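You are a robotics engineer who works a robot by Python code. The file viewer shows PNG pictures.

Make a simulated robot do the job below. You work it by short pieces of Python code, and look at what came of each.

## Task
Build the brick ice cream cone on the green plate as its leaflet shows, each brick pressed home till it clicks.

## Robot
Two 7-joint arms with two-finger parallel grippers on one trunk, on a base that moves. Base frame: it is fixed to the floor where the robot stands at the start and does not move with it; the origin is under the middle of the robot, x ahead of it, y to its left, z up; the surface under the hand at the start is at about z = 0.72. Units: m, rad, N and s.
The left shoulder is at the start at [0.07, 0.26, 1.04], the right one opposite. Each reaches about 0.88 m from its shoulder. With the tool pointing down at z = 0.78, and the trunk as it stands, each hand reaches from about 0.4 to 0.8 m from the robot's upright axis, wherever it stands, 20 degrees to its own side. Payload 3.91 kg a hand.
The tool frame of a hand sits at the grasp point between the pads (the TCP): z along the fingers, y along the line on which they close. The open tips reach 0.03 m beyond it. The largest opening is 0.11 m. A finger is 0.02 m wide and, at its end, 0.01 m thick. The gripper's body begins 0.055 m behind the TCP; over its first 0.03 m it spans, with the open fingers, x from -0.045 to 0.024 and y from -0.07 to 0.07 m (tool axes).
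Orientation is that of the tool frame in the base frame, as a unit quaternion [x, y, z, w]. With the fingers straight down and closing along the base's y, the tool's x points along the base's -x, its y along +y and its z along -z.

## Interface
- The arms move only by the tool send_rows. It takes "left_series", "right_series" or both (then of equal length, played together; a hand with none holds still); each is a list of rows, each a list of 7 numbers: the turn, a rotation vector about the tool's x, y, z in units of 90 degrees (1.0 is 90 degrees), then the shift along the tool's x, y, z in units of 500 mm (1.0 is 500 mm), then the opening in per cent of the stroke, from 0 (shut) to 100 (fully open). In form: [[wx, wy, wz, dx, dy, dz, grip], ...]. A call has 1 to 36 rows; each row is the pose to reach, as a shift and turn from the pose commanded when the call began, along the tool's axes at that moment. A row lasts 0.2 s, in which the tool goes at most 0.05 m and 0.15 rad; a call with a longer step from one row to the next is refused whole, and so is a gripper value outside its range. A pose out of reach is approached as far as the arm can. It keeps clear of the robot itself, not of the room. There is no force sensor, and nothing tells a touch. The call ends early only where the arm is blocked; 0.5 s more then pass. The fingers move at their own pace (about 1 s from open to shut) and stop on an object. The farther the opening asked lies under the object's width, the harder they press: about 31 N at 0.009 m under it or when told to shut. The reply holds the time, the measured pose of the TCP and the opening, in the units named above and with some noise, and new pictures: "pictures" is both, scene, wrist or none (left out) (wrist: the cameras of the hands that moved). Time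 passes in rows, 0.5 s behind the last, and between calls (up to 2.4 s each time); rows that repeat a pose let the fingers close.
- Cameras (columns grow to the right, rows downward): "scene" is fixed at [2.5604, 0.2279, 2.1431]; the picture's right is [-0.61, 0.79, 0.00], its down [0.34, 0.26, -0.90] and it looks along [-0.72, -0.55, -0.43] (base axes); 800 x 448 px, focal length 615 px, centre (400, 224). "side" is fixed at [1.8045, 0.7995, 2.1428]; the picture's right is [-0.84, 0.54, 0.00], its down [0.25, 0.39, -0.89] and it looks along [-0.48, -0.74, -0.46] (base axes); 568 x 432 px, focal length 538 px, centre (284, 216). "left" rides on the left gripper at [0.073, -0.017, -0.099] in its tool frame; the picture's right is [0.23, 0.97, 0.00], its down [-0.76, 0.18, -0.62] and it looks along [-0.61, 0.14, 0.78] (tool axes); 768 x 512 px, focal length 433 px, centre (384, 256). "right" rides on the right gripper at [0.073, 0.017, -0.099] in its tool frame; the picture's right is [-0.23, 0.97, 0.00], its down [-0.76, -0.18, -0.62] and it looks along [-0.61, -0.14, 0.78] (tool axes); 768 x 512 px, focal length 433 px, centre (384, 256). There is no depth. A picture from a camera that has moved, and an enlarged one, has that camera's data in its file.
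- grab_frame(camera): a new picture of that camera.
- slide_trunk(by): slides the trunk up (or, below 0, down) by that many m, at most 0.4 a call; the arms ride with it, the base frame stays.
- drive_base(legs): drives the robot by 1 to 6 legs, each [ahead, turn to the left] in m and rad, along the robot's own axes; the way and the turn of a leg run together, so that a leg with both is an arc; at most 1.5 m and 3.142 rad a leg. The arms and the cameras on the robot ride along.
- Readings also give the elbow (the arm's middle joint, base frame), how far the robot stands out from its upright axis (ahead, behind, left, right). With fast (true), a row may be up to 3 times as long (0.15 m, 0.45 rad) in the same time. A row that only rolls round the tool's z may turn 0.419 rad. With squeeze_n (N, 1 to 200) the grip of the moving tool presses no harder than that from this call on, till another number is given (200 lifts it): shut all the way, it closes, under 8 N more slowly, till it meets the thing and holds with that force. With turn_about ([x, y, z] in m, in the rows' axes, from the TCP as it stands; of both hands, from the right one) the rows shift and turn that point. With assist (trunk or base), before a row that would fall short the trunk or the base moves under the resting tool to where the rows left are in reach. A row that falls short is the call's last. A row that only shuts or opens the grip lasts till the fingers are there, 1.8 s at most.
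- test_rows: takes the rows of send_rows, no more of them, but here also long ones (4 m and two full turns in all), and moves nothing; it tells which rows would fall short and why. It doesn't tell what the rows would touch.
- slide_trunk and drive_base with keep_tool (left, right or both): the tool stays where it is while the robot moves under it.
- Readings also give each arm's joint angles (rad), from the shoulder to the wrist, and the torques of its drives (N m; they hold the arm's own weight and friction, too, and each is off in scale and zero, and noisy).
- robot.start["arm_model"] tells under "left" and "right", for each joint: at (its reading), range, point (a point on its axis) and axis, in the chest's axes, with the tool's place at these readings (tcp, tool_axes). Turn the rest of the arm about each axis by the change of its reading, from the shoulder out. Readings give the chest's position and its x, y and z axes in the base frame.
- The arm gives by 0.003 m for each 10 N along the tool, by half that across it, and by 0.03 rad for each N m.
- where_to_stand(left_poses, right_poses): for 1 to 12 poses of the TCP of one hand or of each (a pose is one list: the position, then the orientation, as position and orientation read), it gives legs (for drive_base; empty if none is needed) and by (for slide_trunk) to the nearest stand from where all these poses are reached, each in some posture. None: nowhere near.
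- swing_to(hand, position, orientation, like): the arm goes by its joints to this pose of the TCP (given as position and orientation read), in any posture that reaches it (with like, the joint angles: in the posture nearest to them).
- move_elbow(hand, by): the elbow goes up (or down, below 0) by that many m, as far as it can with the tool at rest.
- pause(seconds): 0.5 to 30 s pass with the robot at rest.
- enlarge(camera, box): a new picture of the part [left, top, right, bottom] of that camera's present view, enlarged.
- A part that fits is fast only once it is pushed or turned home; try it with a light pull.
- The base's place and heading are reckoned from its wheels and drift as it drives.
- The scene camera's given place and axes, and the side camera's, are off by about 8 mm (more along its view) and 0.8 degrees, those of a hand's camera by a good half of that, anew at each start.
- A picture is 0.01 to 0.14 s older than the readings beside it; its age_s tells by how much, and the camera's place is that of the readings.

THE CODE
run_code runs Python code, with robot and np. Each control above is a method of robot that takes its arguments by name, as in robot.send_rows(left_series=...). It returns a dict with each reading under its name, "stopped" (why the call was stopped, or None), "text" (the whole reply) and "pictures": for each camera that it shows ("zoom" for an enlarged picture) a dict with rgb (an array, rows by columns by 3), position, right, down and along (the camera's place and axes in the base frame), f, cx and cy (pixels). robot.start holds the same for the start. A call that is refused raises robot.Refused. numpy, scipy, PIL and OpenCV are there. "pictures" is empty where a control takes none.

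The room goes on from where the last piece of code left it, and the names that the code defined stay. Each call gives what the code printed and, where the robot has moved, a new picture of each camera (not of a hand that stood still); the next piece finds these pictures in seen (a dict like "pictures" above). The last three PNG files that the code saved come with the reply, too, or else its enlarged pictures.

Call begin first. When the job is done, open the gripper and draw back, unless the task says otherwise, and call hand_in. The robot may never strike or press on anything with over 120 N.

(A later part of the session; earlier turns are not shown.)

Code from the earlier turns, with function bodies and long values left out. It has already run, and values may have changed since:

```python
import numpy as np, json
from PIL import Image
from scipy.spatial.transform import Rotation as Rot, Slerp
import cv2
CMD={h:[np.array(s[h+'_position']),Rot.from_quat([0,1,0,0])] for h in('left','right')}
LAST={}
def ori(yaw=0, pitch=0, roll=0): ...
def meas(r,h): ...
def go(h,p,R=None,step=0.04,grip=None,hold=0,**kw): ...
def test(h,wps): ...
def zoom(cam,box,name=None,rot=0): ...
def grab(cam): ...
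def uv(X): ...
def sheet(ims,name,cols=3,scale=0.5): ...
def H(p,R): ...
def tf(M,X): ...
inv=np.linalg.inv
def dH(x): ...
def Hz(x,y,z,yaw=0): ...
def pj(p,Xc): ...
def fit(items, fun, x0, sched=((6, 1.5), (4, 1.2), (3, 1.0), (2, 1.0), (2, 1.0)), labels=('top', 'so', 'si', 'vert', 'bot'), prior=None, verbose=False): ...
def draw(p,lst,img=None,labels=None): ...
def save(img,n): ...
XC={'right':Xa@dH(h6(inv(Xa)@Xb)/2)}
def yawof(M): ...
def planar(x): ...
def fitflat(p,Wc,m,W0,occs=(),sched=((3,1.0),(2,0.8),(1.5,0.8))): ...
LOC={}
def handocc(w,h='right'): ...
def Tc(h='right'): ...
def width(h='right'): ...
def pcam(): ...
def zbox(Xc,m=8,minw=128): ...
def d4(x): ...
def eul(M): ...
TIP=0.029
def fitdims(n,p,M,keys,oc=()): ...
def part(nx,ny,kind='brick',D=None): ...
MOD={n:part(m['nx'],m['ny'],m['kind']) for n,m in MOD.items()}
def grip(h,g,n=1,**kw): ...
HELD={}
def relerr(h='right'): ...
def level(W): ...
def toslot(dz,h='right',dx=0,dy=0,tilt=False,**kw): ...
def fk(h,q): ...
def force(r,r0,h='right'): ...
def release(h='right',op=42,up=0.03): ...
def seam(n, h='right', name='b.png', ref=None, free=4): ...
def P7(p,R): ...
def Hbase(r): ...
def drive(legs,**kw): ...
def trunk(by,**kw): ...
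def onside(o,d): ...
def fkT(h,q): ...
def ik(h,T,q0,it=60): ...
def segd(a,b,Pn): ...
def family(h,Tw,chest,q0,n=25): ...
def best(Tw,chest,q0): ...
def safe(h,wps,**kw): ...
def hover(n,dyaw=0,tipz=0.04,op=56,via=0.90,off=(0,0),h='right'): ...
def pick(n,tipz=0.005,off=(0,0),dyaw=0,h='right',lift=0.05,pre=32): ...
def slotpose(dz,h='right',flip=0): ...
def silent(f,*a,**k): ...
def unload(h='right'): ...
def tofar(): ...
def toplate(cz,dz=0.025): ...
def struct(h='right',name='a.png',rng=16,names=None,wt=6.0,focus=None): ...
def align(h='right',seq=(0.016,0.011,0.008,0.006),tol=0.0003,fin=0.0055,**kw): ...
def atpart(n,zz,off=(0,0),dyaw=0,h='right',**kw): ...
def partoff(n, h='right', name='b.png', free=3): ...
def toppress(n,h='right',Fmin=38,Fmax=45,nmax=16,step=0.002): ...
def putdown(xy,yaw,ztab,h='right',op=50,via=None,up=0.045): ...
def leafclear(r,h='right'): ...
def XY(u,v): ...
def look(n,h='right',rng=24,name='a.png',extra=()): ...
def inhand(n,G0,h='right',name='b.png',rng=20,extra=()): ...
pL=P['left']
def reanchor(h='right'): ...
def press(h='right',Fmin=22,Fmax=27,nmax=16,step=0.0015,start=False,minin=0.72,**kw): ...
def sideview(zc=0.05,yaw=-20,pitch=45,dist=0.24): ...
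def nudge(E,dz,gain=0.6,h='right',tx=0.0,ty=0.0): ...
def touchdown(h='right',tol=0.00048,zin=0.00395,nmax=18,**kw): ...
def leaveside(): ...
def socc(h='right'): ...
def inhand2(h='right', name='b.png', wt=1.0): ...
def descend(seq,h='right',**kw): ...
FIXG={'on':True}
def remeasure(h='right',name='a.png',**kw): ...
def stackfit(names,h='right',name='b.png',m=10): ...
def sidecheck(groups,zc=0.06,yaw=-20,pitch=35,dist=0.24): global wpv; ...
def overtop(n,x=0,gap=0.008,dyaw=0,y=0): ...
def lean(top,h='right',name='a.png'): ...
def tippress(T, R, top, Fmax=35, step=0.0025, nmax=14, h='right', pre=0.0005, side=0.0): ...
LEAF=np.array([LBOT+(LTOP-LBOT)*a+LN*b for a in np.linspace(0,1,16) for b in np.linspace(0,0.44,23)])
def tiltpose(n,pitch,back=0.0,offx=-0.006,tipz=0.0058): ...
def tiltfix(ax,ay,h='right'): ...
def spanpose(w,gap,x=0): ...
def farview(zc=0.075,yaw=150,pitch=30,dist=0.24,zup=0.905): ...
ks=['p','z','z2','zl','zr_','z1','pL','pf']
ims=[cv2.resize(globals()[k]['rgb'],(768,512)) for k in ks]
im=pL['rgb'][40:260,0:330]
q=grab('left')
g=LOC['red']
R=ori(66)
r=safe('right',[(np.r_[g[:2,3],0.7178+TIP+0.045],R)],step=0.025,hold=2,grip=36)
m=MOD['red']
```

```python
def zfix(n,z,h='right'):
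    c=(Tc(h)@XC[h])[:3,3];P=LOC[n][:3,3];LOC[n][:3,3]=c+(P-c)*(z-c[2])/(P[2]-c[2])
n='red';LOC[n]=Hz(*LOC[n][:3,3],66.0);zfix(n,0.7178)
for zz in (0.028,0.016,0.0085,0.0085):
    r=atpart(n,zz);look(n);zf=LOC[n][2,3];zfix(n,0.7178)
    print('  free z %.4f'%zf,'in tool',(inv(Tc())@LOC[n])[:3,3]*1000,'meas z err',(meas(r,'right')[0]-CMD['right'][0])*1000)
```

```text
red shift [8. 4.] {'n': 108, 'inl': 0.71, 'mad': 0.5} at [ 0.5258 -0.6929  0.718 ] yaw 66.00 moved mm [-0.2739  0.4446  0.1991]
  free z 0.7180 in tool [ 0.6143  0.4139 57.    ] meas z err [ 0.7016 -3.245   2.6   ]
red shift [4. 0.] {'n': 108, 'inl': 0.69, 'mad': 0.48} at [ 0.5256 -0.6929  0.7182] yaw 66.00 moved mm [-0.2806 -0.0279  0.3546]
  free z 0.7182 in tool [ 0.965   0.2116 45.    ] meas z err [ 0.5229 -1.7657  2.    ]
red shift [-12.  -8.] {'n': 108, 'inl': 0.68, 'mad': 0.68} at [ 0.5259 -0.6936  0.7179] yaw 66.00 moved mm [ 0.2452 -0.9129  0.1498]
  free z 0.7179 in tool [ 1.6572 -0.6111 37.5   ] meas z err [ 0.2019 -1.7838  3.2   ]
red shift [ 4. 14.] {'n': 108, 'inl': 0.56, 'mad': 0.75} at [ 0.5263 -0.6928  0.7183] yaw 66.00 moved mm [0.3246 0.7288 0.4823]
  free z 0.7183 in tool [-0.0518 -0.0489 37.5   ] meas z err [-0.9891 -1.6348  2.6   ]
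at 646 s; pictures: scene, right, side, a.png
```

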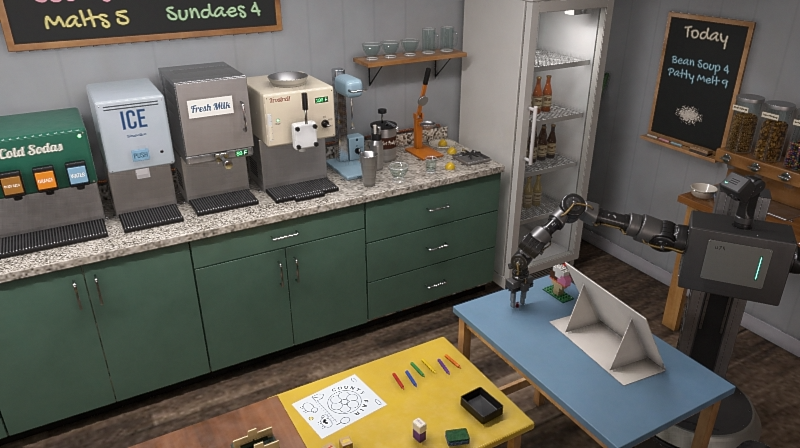

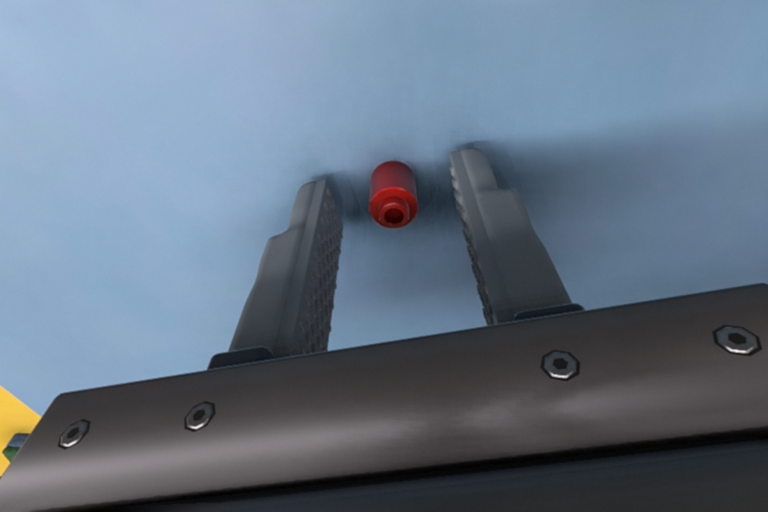

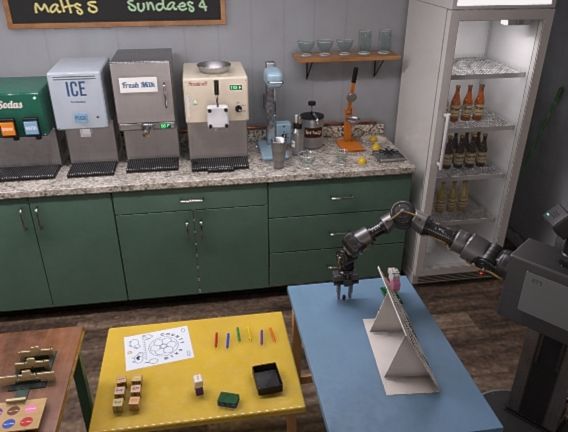

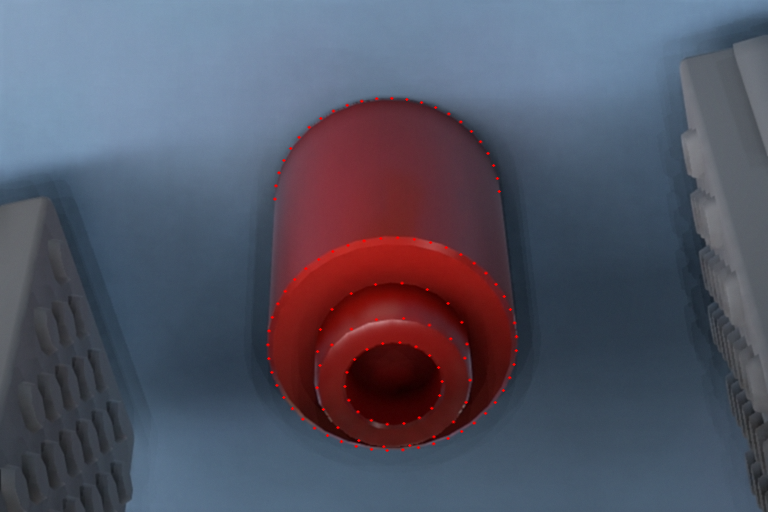

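```python
G0=inv(Tc())@LOC['red']
grip('right',22,quiet=True);grip('right',17,quiet=True);r=grip('right',0)
r=go('right',CMD['right'][0]+[0,0,0.05],step=0.015,hold=1)
def redfit(G0,z=None,h='right',name='b.png',tilt=False,extra=()):
    m=MOD['red'];oc=handocc(width(h),h)+list(extra);Xi=inv(XC[h]);G0=G0.copy()
    if z is not None:
        c=XC[h][:3,3];G0[:3,3]=c+(G0[:3,3]-c)*(z-c[2])/(G0[2,3]-c[2])
    M=Xi@G0;p=zoom(h,zbox(tf(M,m['X']),10))
    def f(x):
        x=list(x);y=np.zeros(6);y[:2]=x[:2];k=2
        if z is None: y[2]=x[k];k+=1
        if tilt: y[4]=x[k]
        return M@dH(y)
    x,info=fit([(p,m,oc)],lambda x:[f(x)],np.zeros(2+(z is None)+tilt),sched=((14,2),(10,2),(6,1.5),(4,1.2),(3,1),(3,1)))
    G=XC[h]@f(x);print('red in hand',info,G[:3,3]*1000,eul(H((0,0,0),Rot.from_quat([0,1,0,0]))@G).round(2))
    if name: save(draw(p,[(m,f(x),oc,(0,255,255))]),name)
    return G
G=redfit(G0,z=0.0373);Gf=redfit(G,name=None);Gt=redfit(G,z=0.0373,tilt=True,name='c.png');Gt=redfit(G,tilt=True,name=None)
HELD['right']=('red',G)
```

```text
right t=647.3 pos [ 0.5256 -0.6945  0.7568] err(mm) [-0.7891 -1.8348  1.5   ] rot err(deg) [ 0.06 -0.1  -0.5 ] w 0.0146 stopped None
right t=648.7 pos [ 0.5262 -0.6959  0.8077] err(mm) [-0.1891 -3.2348  2.4   ] rot err(deg) [ 0.06 -0.1  -0.5 ] w 0.0146 stopped None
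red in hand {'n': 84, 'inl': 0.52, 'mad': 0.93} [-0.4667 -0.0244 37.3   ] [ 0. -0. -0.]
red in hand {'n': 84, 'inl': 0.49, 'mad': 1.03} [-0.4938 -0.0231 37.3552] [ 0. -0. -0.]
red in hand {'n': 84, 'inl': 0.49, 'mad': 1.05} [-0.4688 -0.0191 37.3   ] [ 0.   -0.02 -0.  ]
red in hand {'n': 84, 'inl': 0.46, 'mad': 1.04} [-0.4979 -0.0272 37.3625] [ 0. -0. -0.]
at 649 s; pictures: scene, right, side, b.png, c.png
```

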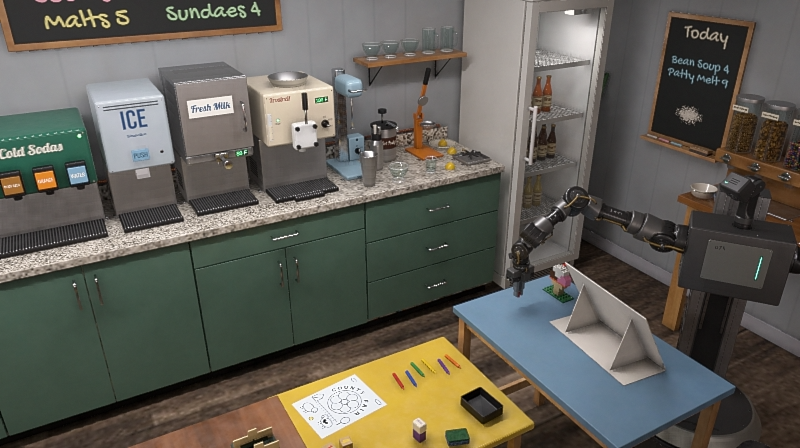

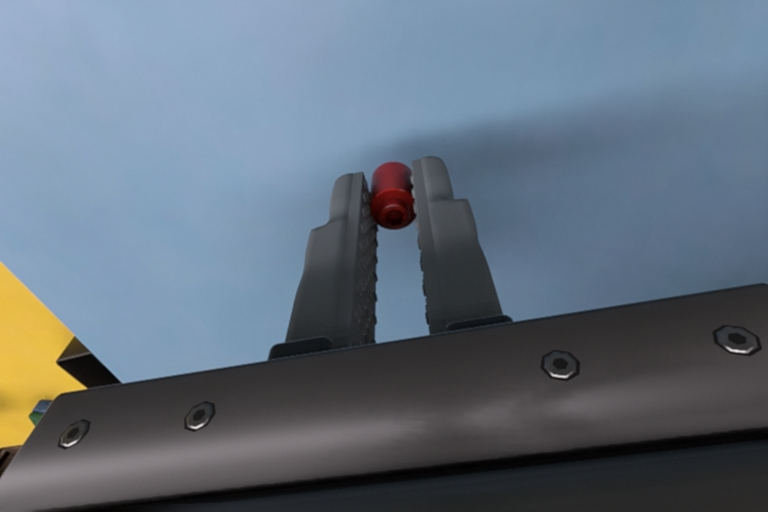

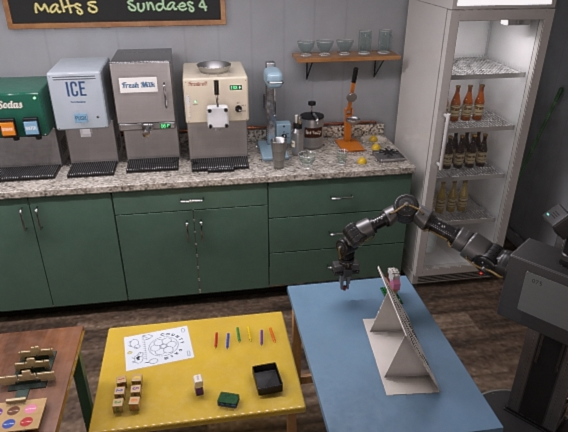

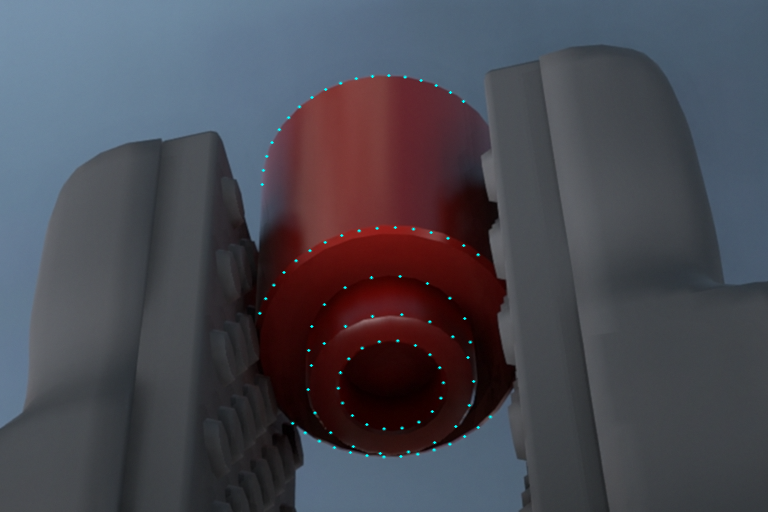

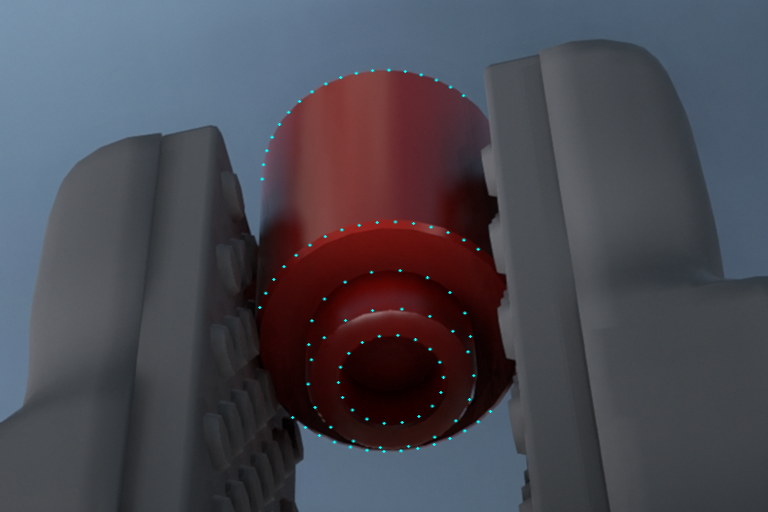

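```python
FIXG['on']=True
T,R=slotpose(0.022)
r=safe('right',[(np.r_[XY(0.72,-0.45),0.88],CMD['right'][1]),(np.r_[XY(0.66,-0.44),0.94],CMD['right'][1]),(np.r_[T[:2],0.94],R),(T,R)],step=0.03,hold=2)
print(leafclear(r))
G=redfit(HELD['right'][1],z=0.0373);HELD['right']=('red',G)
struct(rng=24,wt=15.0);E=relerr()
```

```text
right t=652.0 pos [ 0.3294 -0.5855  0.9114] err(mm) [-1.248  -0.6031 -0.7186] rot err(deg) [ 0.12 -0.19 -0.42] w 0.0146 stopped None
[0.393 0.227 0.166]
red in hand {'n': 84, 'inl': 0.46, 'mad': 1.05} [-0.4599 -0.0133 37.3   ] [ 0. -0. -0.]
 struct: shift [0. 8.] {'n': 1569, 'inl': 0.7, 'mad': 0.33} at [ 0.3359 -0.5945  0.7199] eul [-0.11  0.15 65.94]
 >> red vs slot: mm [-1.27  0.37 20.57] deg [ 0.11 -0.15 -0.01]
at 652 s; pictures: scene, right, side, b.png, a.png
```

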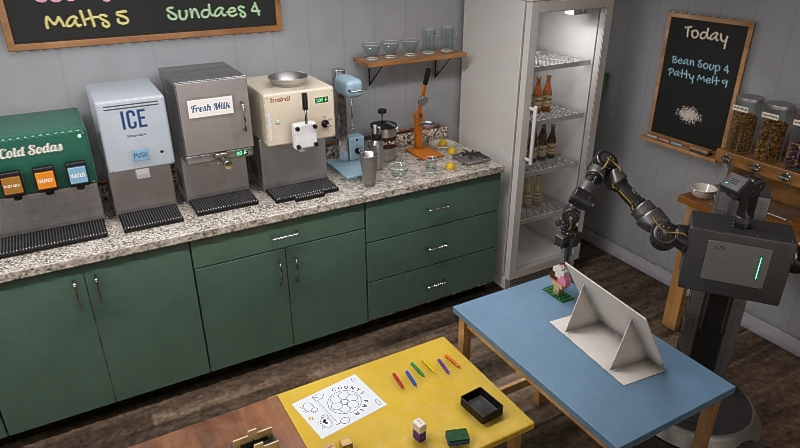

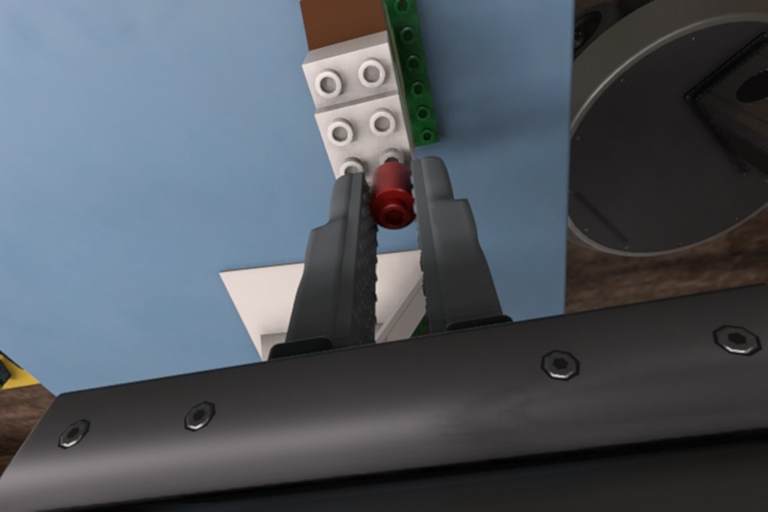

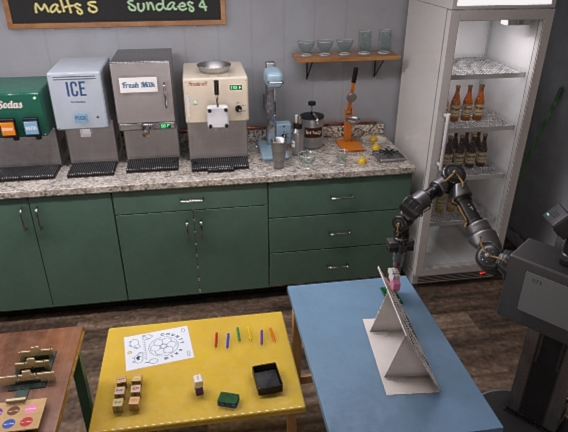

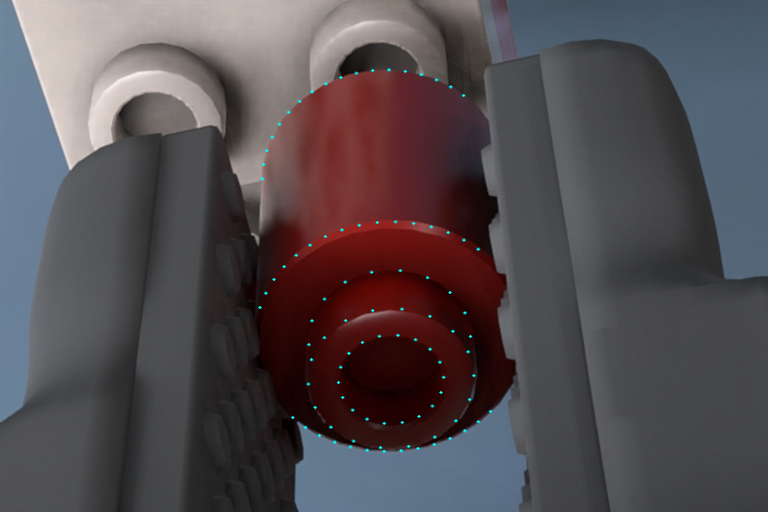

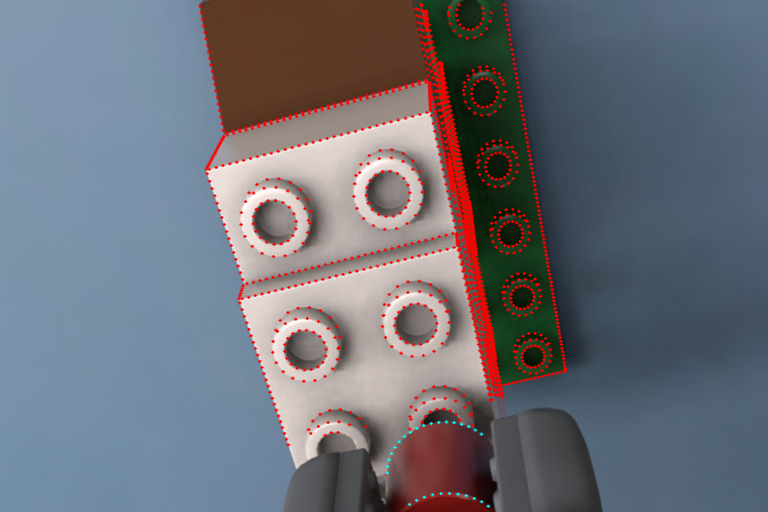

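```python
NM=['plate','white24','whiteP']
struct(wt=15.0,names=NM);relerr()
E=descend([(0.014,0),(0.010,0),(0.008,0),(0.0065,0)],wt=15.0,names=NM)
```

```text
struct: shift [0. 0.] {'n': 843, 'inl': 0.82, 'mad': 0.27} at [ 0.3359 -0.5946  0.72  ] eul [-0.15  0.15 65.94]
 >> red vs slot: mm [-1.23  0.34 20.45] deg [ 0.15 -0.15 -0.02]
 struct: shift [10. -4.] {'n': 816, 'inl': 0.81, 'mad': 0.28}  >> red vs slot: mm [-0.44 -1.27 14.72] deg [ 0.13 -0.14 -0.03]
 struct: shift [-2. -4.] {'n': 801, 'inl': 0.82, 'mad': 0.28}  >> red vs slot: mm [ 0.29 -0.13 10.62] deg [ 0.14 -0.15 -0.03]
 struct: shift [ 0. -4.] {'n': 777, 'inl': 0.82, 'mad': 0.26}  >> red vs slot: mm [ 0.35 -0.24  8.4 ] deg [ 0.16 -0.14 -0.04]
 struct: shift [0. 4.] {'n': 774, 'inl': 0.82, 'mad': 0.28}  >> red vs slot: mm [-0.36  0.08  6.28] deg [ 0.13 -0.13 -0.05]
at 654 s; pictures: scene, right, side, a.png
```

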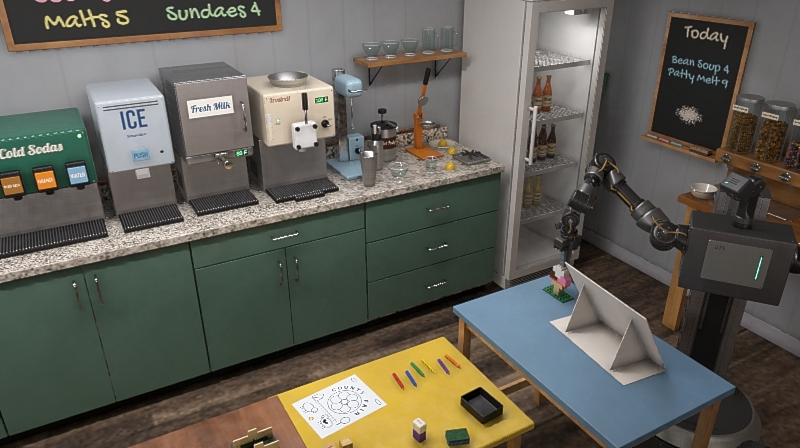

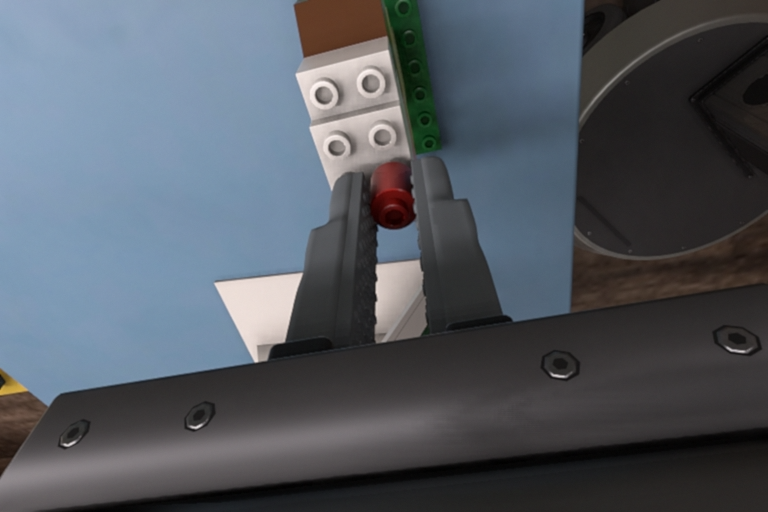

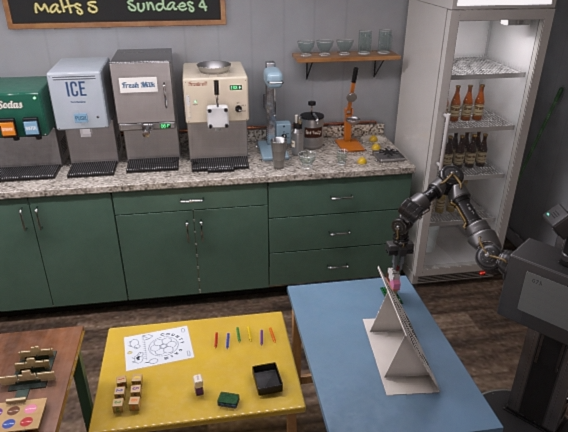

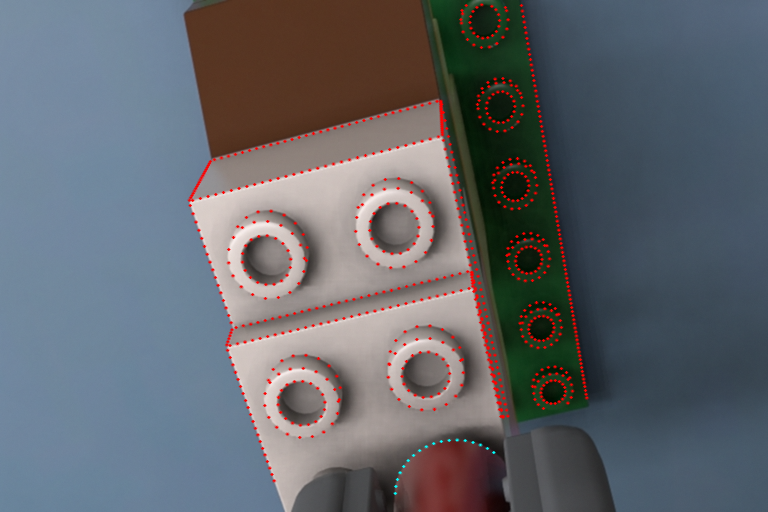

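```python
E,ok=touchdown(wt=15.0,nmax=10,names=NM,zin=0.0037)
print(ok)
```

```text
td off [0.88 0.47 6.19] deg [ 0.12 -0.1  -0.04] F [-1.1  1.7  3.5] sink 0.6
td off [0.7  0.25 4.92] deg [ 0.12 -0.11 -0.04] F [-0.9 -1.   1.3] sink 0.0
td off [0.8  0.33 4.92] deg [ 0.13 -0.12 -0.04] F [0.1 0.6 0.4] sink 0.0
td off [ 0.23 -0.66  4.75] deg [ 0.14 -0.13 -0.05] F [-0.2  1.3  1.9] sink -0.1
td off [-0.71 -0.25  4.54] deg [ 0.13 -0.13 -0.05] F [ 0.3 -0.4 -0.3] sink -0.3
td off [-0.31  0.53  4.43] deg [ 0.11 -0.11 -0.05] F [ 0.3  0.1 -0.6] sink -0.5
td off [-0.28  0.53  4.45] deg [ 0.12 -0.11 -0.05] F [ 0.2 -0.1  0.8] sink -0.4
td off [ 0.46 -0.02  4.36] deg [ 0.12 -0.11 -0.04] F [-0.  -0.1  2.3] sink -0.5
td off [ 0.54 -0.05  4.28] deg [ 0.13 -0.11 -0.04] F [-0.6 -0.6  0.2] sink 0.1
td off [-0.33  0.33  4.07] deg [ 0.12 -0.14 -0.04] F [0.3 0.4 0.3] sink -0.1
False
at 659 s; pictures: scene, side, b.png, a.png
```

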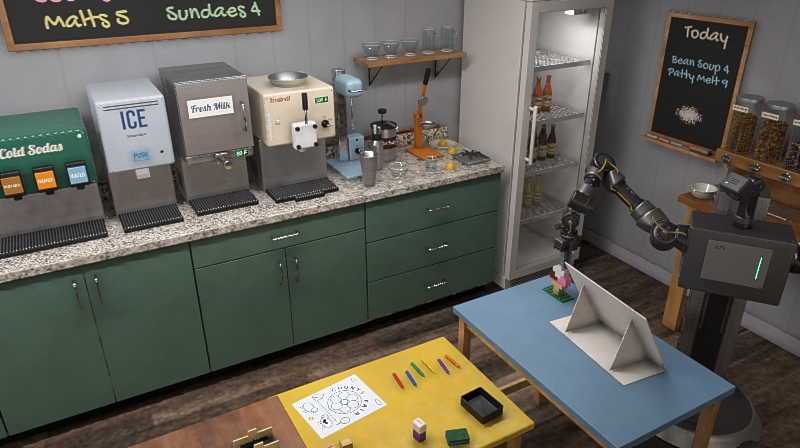

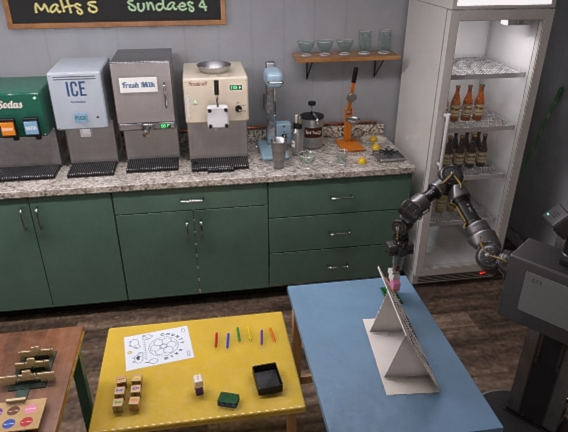

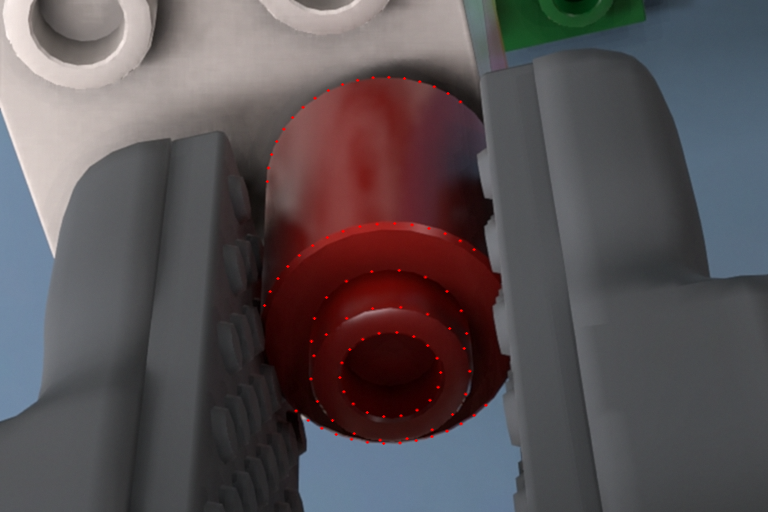

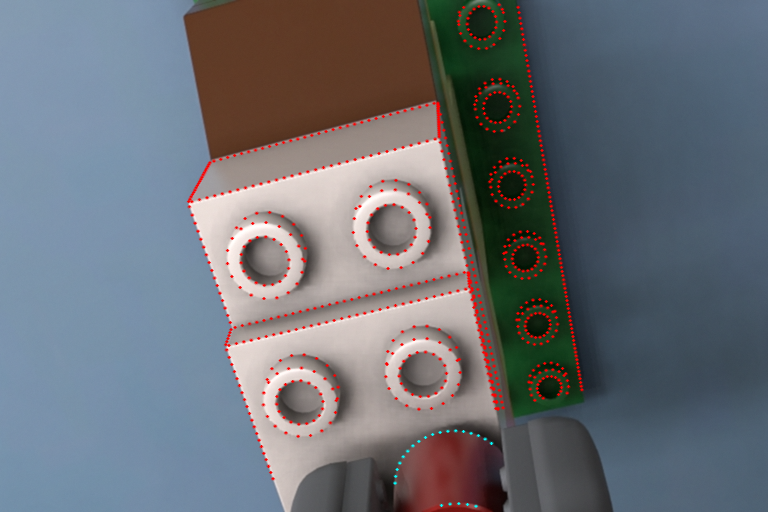

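```python
E,ok=touchdown(wt=15.0,nmax=8,names=NM,zin=0.0036)
print(ok)
```

```text
td off [-0.45  0.3   3.83] deg [ 0.1  -0.09 -0.07] F [-0.6  0.6  3.2] sink 0.5
td off [-0.44  0.29  3.79] deg [ 0.1  -0.12 -0.06] F [-0.1 -0.2  2.7] sink 0.4
td off [ 0.18 -0.03  3.07] deg [ 0.12 -0.13 -0.23] F [-1.   0.3  1.3] sink -0.3
entered
True
at 661 s; pictures: scene, side, b.png, a.png
```

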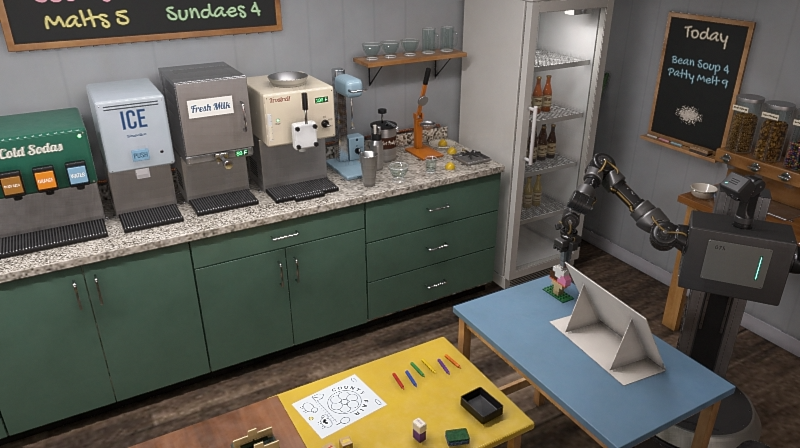

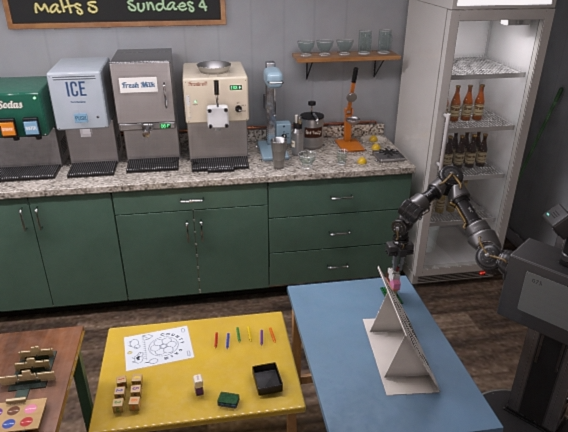

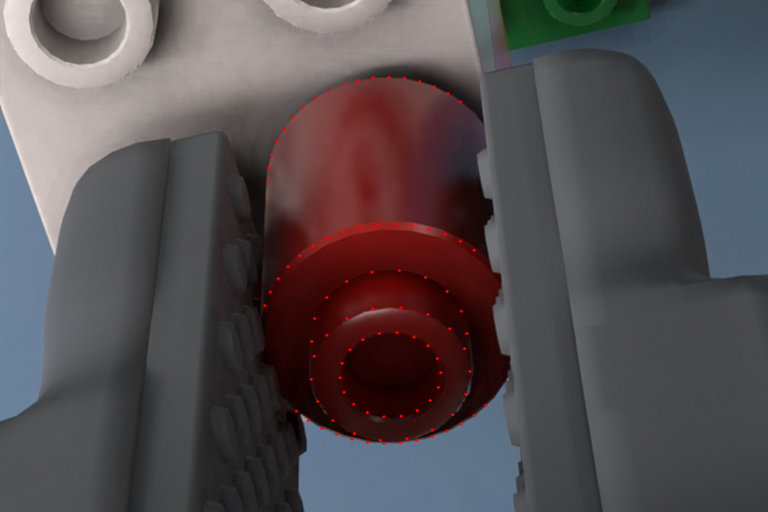

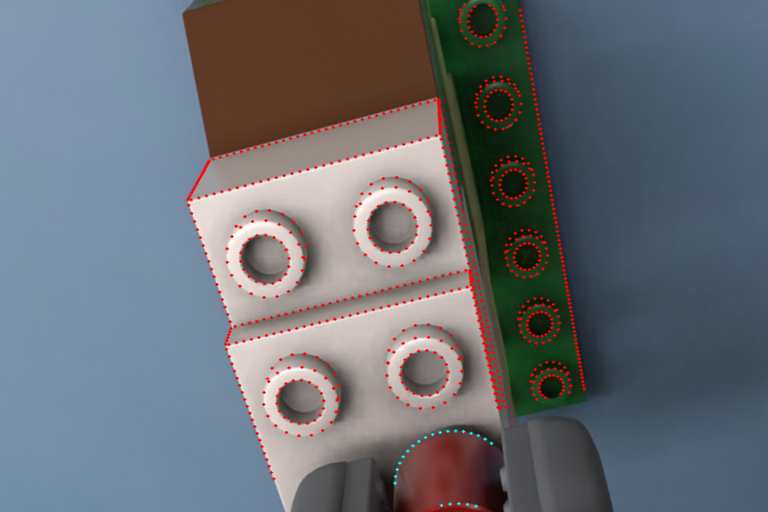

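```python
E=press(Fmin=11,Fmax=14,step=0.001,nmax=12,minin=0.6,wt=15.0,names=NM)
Gn=redfit(HELD['right'][1],z=0.0373,name='c.png')
```

```text
cmd 2.4 F [-0.6 -0.1  0.4] off mm [ 0.19 -0.06  2.62] deg [ 0.15 -0.13 -0.18] slip 0.0 plate eul [-0.15  0.13 66.11] [0.6, 0.83]
cmd 1.4 F [-0.2 -0.4  2.6] off mm [ 0.2  -0.04  2.53] deg [ 0.08 -0.1  -0.19] slip 0.0 plate eul [-0.08  0.1  66.11] [0.46, 0.83]
cmd 0.4 F [-1.3 -0.3  4.4] off mm [ 0.2  -0.03  1.64] deg [ 0.08 -0.08 -0.22] slip 0.0 plate eul [-0.08  0.08 66.14] [0.54, 0.84]
cmd -0.6 F [-1.  -0.6  4. ] off mm [ 0.2  -0.03  0.4 ] deg [ 0.09 -0.11 -0.21] slip 0.0 plate eul [-0.09  0.11 66.13] [0.54, 0.83]
cmd -1.6 F [ 0.8 -0.4  3.3] off mm [ 0.26  0.01 -0.39] deg [ 0.2  -0.16 -0.22] slip 0.0 plate eul [-0.2   0.16 66.14] [0.46, 0.84]
cmd -2.6 F [ 0.6 -0.2  5. ] off mm [ 0.26  0.01 -0.4 ] deg [ 0.11 -0.16 -0.21] slip 0.0 plate eul [-0.11  0.16 66.14] [0.63, 0.83]
cmd -3.6 F [ 0.2  0.6 11.6] off mm [ 0.27 -0.01 -0.46] deg [-0.02 -0.17 -0.26] slip 0.0 plate eul [ 0.02  0.17 66.19] [0.58, 0.84]
red in hand {'n': 84, 'inl': 0.46, 'mad': 1.03} [-0.4107  0.0082 37.3   ] [ 0. -0. -0.]
at 665 s; pictures: scene, right, side, b.png, a.png, c.png
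```

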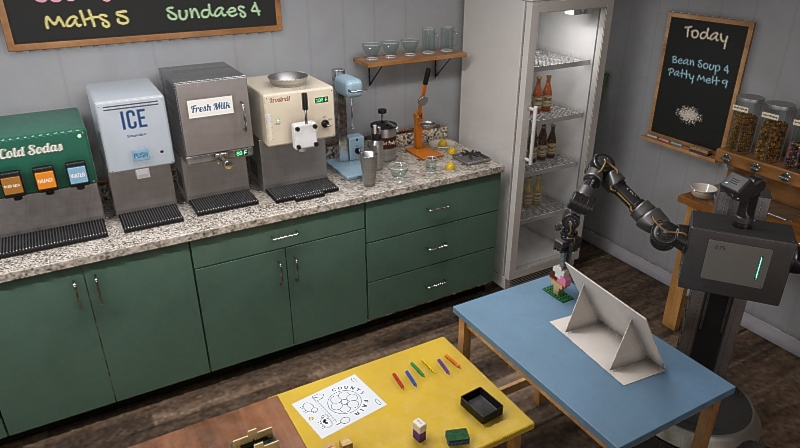

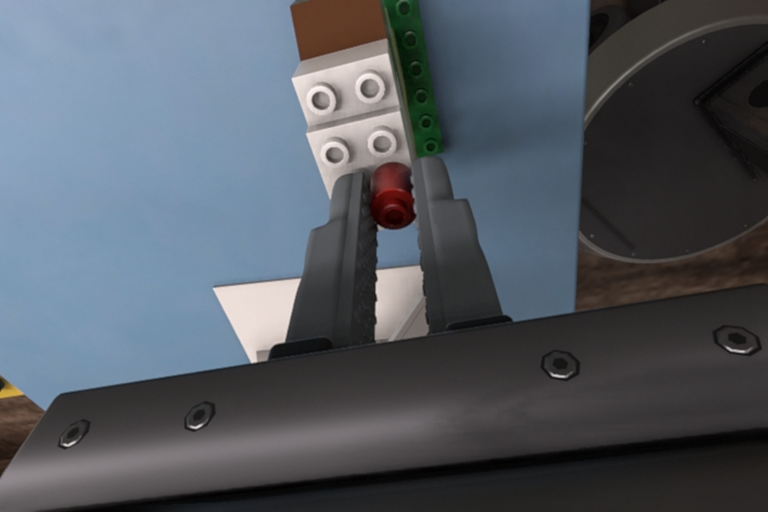

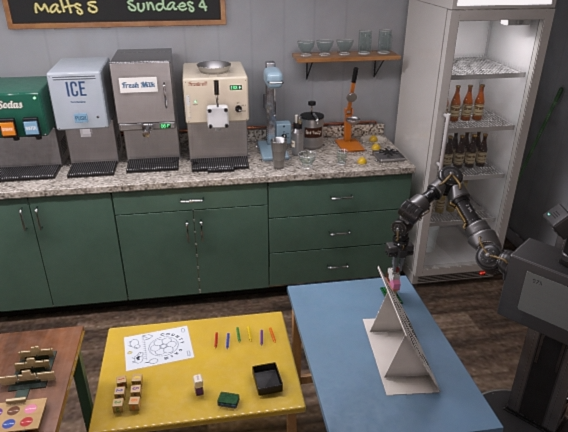

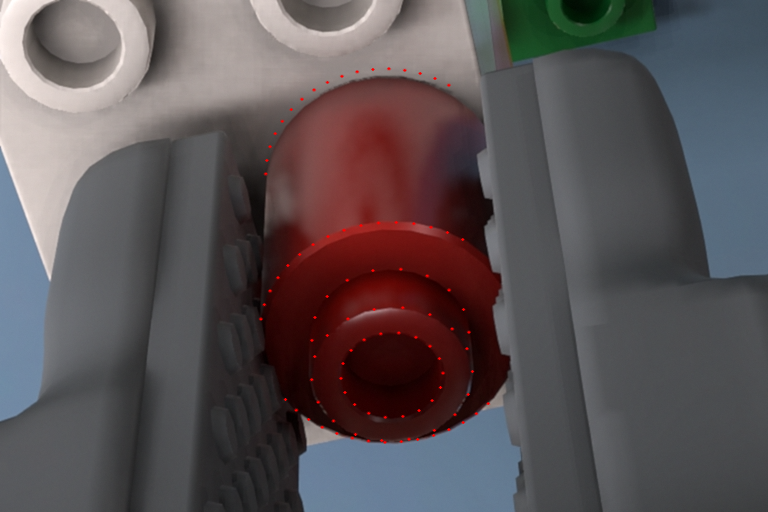

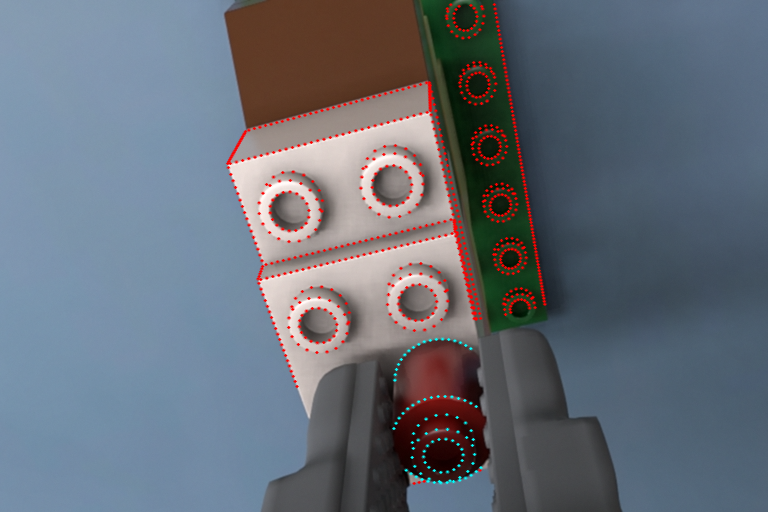

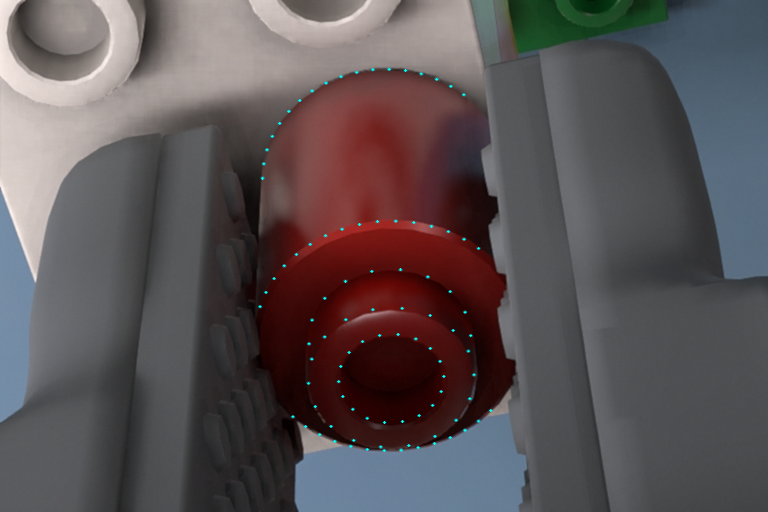

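```python
unload()
grip('right',20,quiet=True)
r=release(op=36,up=0.05)
silent(struct,wt=15.0,names=['plate','white24','whiteP','red']);print(LAST['out'])
```

```text
unloaded F [ 0.3 -0.1  0.1]
right t=668.4 pos [ 0.3311 -0.5851  0.9412] err(mm) [ 0.4415 -0.612   1.3856] rot err(deg) [-0.03 -0.16 -0.42] w 0.0398 stopped None
 struct: shift [ 4. -4.] {'n': 1126, 'inl': 0.86, 'mad': 0.29} at [ 0.3338 -0.5957  0.7185] eul [-0.05  0.29 66.03]
at 668 s; pictures: scene, right, side, a.png
```

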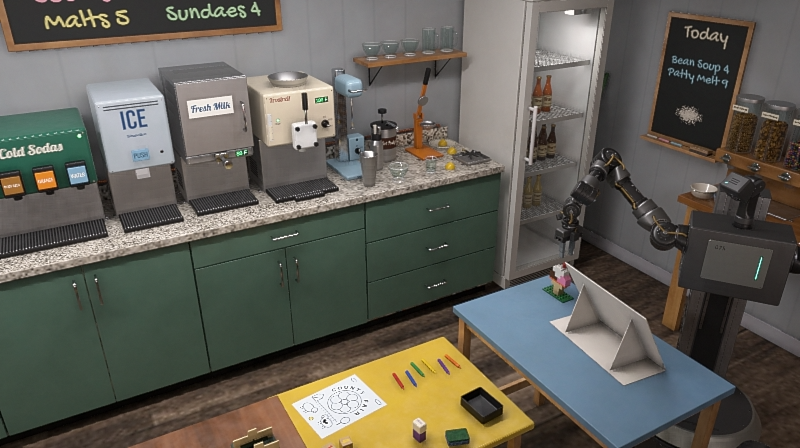

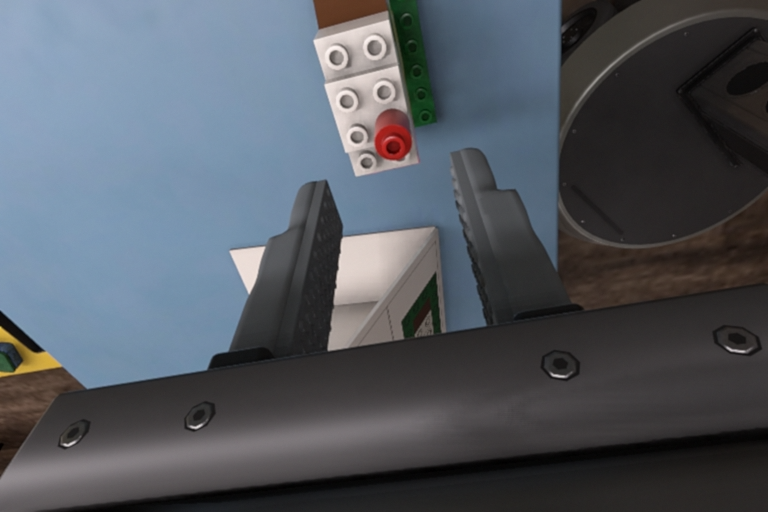

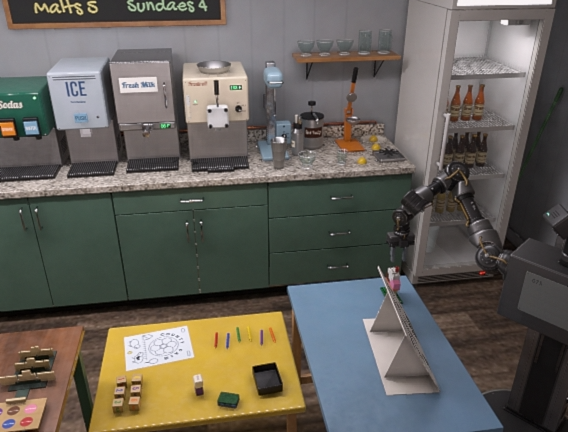

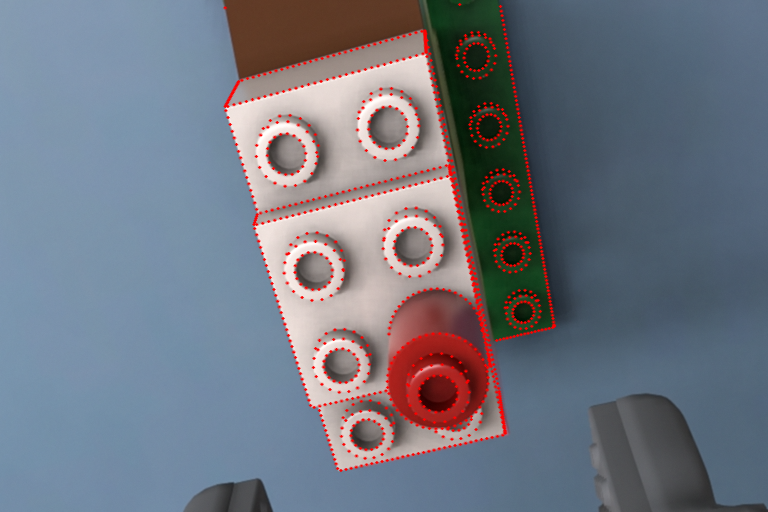

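```python
farview(zc=0.092,zup=0.945,dist=0.27,pitch=33)
stackfit(['plate','tanA','tanB','tan24','orange'],name='a.png')
stackfit(['white22','white24','whiteP','red'],name='b.png')
p=stackfit(['orange','brown23','pink23','white22','brownS','pinkS','white24'],name='c.png')
```

```text
right t=673.2 pos [ 0.4311 -0.6699  0.8918] err(mm) [-1.6852 -1.3158 -0.46  ] rot err(deg) [-0.07 -0.13 -0.33] w 0.1096 stopped None
[0.234 0.17  0.178]
 struct: shift [-2.  0.] {'n': 3694, 'inl': 0.8, 'mad': 0.49} at [ 0.3356 -0.5957  0.7194] eul [-0.22  0.16 66.3 ]
{'n': 2029, 'inl': 0.86, 'mad': 0.45} (dx mm, dz mm, lean deg) vs plate {'tanA': (-0.12, 0.12, 0.46), 'tanB': (0.05, 0.25, 0.18), 'tan24': (0.01, 0.52, 0.35), 'orange': (0.46, 0.51, 0.41)}
{'n': 903, 'inl': 0.85, 'mad': 0.34} (dx mm, dz mm, lean deg) vs white22 {'white24': (0.03, 0.07, 0.14), 'whiteP': (0.06, 0.08, 0.3), 'red': (0.37, 0.03, -0.73)}
{'n': 1452, 'inl': 0.82, 'mad': 0.43} (dx mm, dz mm, lean deg) vs orange {'brown23': (-0.1, -0.18, 0.0), 'pink23': (-0.58, -0.2, 0.03), 'white22': (-0.44, -0.39, -0.23), 'brownS': (-0.01, -0.37, -0.09), 'pinkS': (-0.91, 0.07, -0.57), 'white24': (-0.36, -0.44, -0.04)}
at 673 s; pictures: scene, right, side, a.png, b.png, c.png
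```

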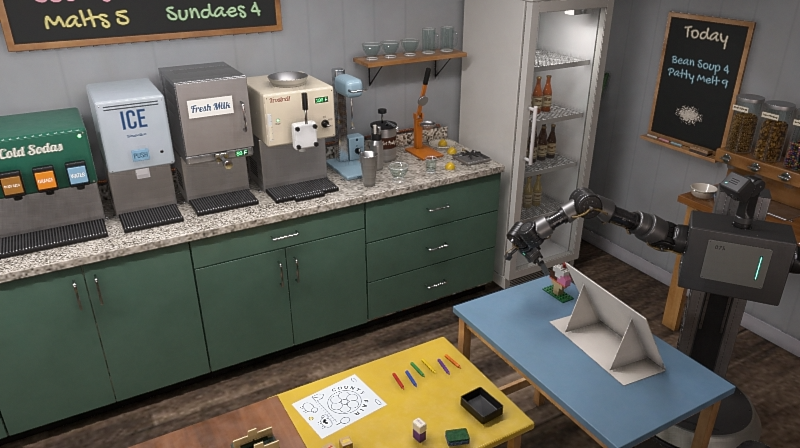

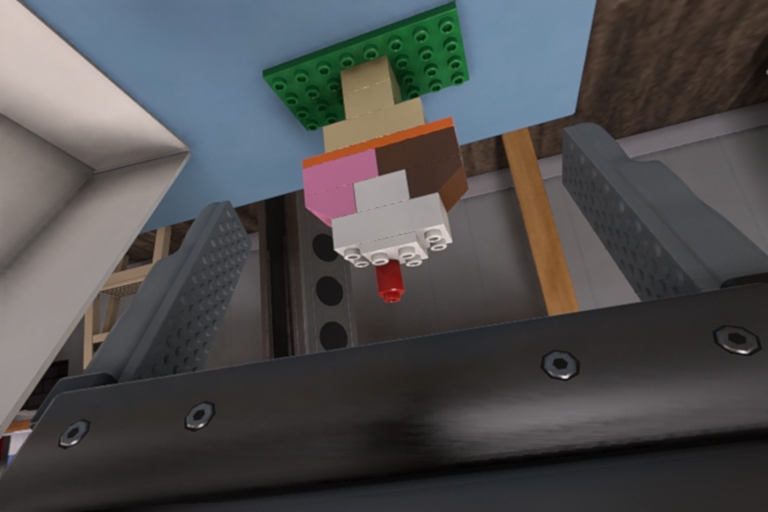

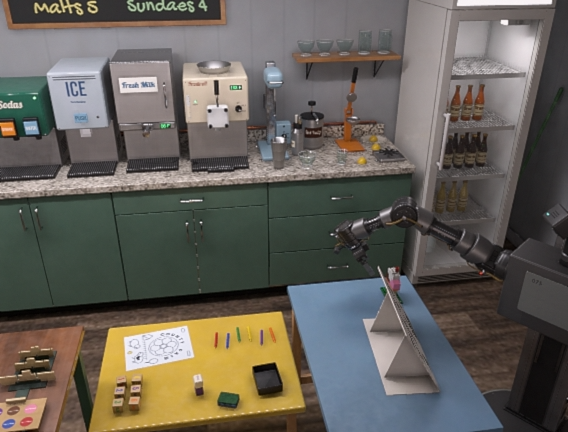

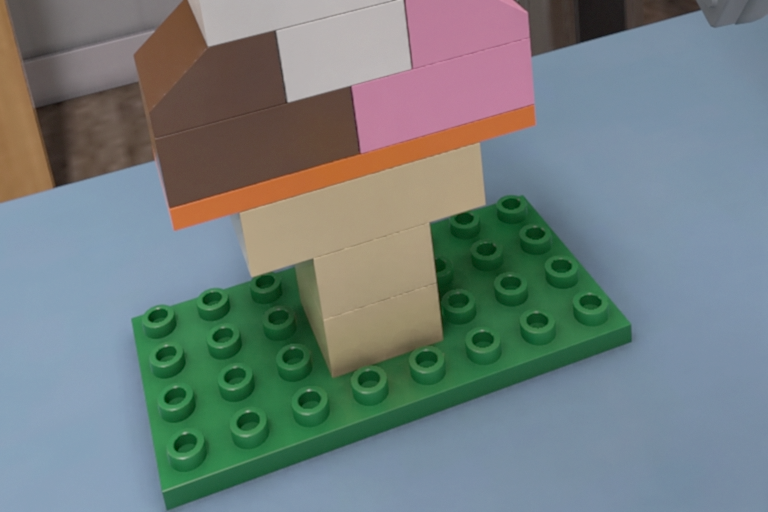

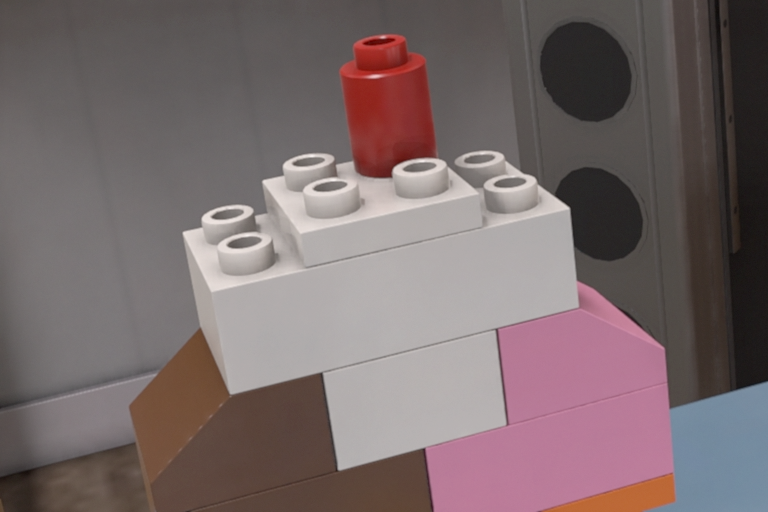

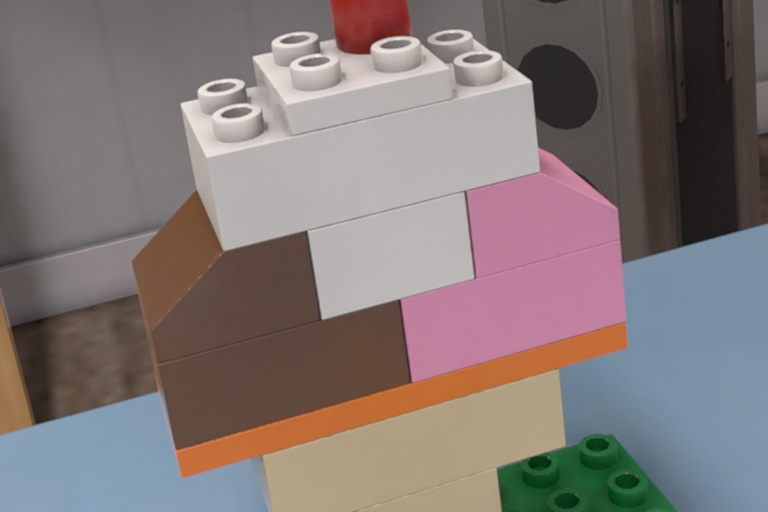

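```python
r=safe('right',[(CMD['right'][0]+[0,0,0.045],CMD['right'][1]),(np.r_[XY(0.63,-0.50),0.955],ori(120,5)),(np.r_[XY(0.50,-0.50),0.955],ori(66,0))],step=0.03,quiet=True);print(leafclear(r))
for yaw,pitch,dist in ((-24,15,0.25),(-10,18,0.25),(0,20,0.25),(-24,10,0.25)):
    T,R=sideview(0.085,yaw,pitch,dist);print(yaw,pitch,T,uv(T))
    test('right',[(np.r_[XY(0.46,-0.46),0.945],ori(20,10)),(T+[0,0,0.03],R),(T,R)])
```

```text
[0.393 0.324 0.266]
-24 15 [ 0.2698 -0.5539  0.9056] [ 0.4639 -0.4052  0.9056]
every row is in reach
-10 18 [ 0.2565 -0.5702  0.9015] [ 0.458  -0.4254  0.9015]
every row is in reach
0 20 [ 0.2499 -0.5843  0.8985] [ 0.4575 -0.4409  0.8985]
right hand would fall short: row 2, 3 (row 2: joint 2, 5 at its end (1 is at the shoulder); short by 0.006 m and 0.105 rad; another posture of the arm reaches the last pose; with assist the robot looks for a place from which the rows are in reach)
-24 10 [ 0.2781 -0.5576  0.912 ] [ 0.473  -0.4054  0.912 ]
every row is in reach
at 677 s; pictures: scene, right, side
```

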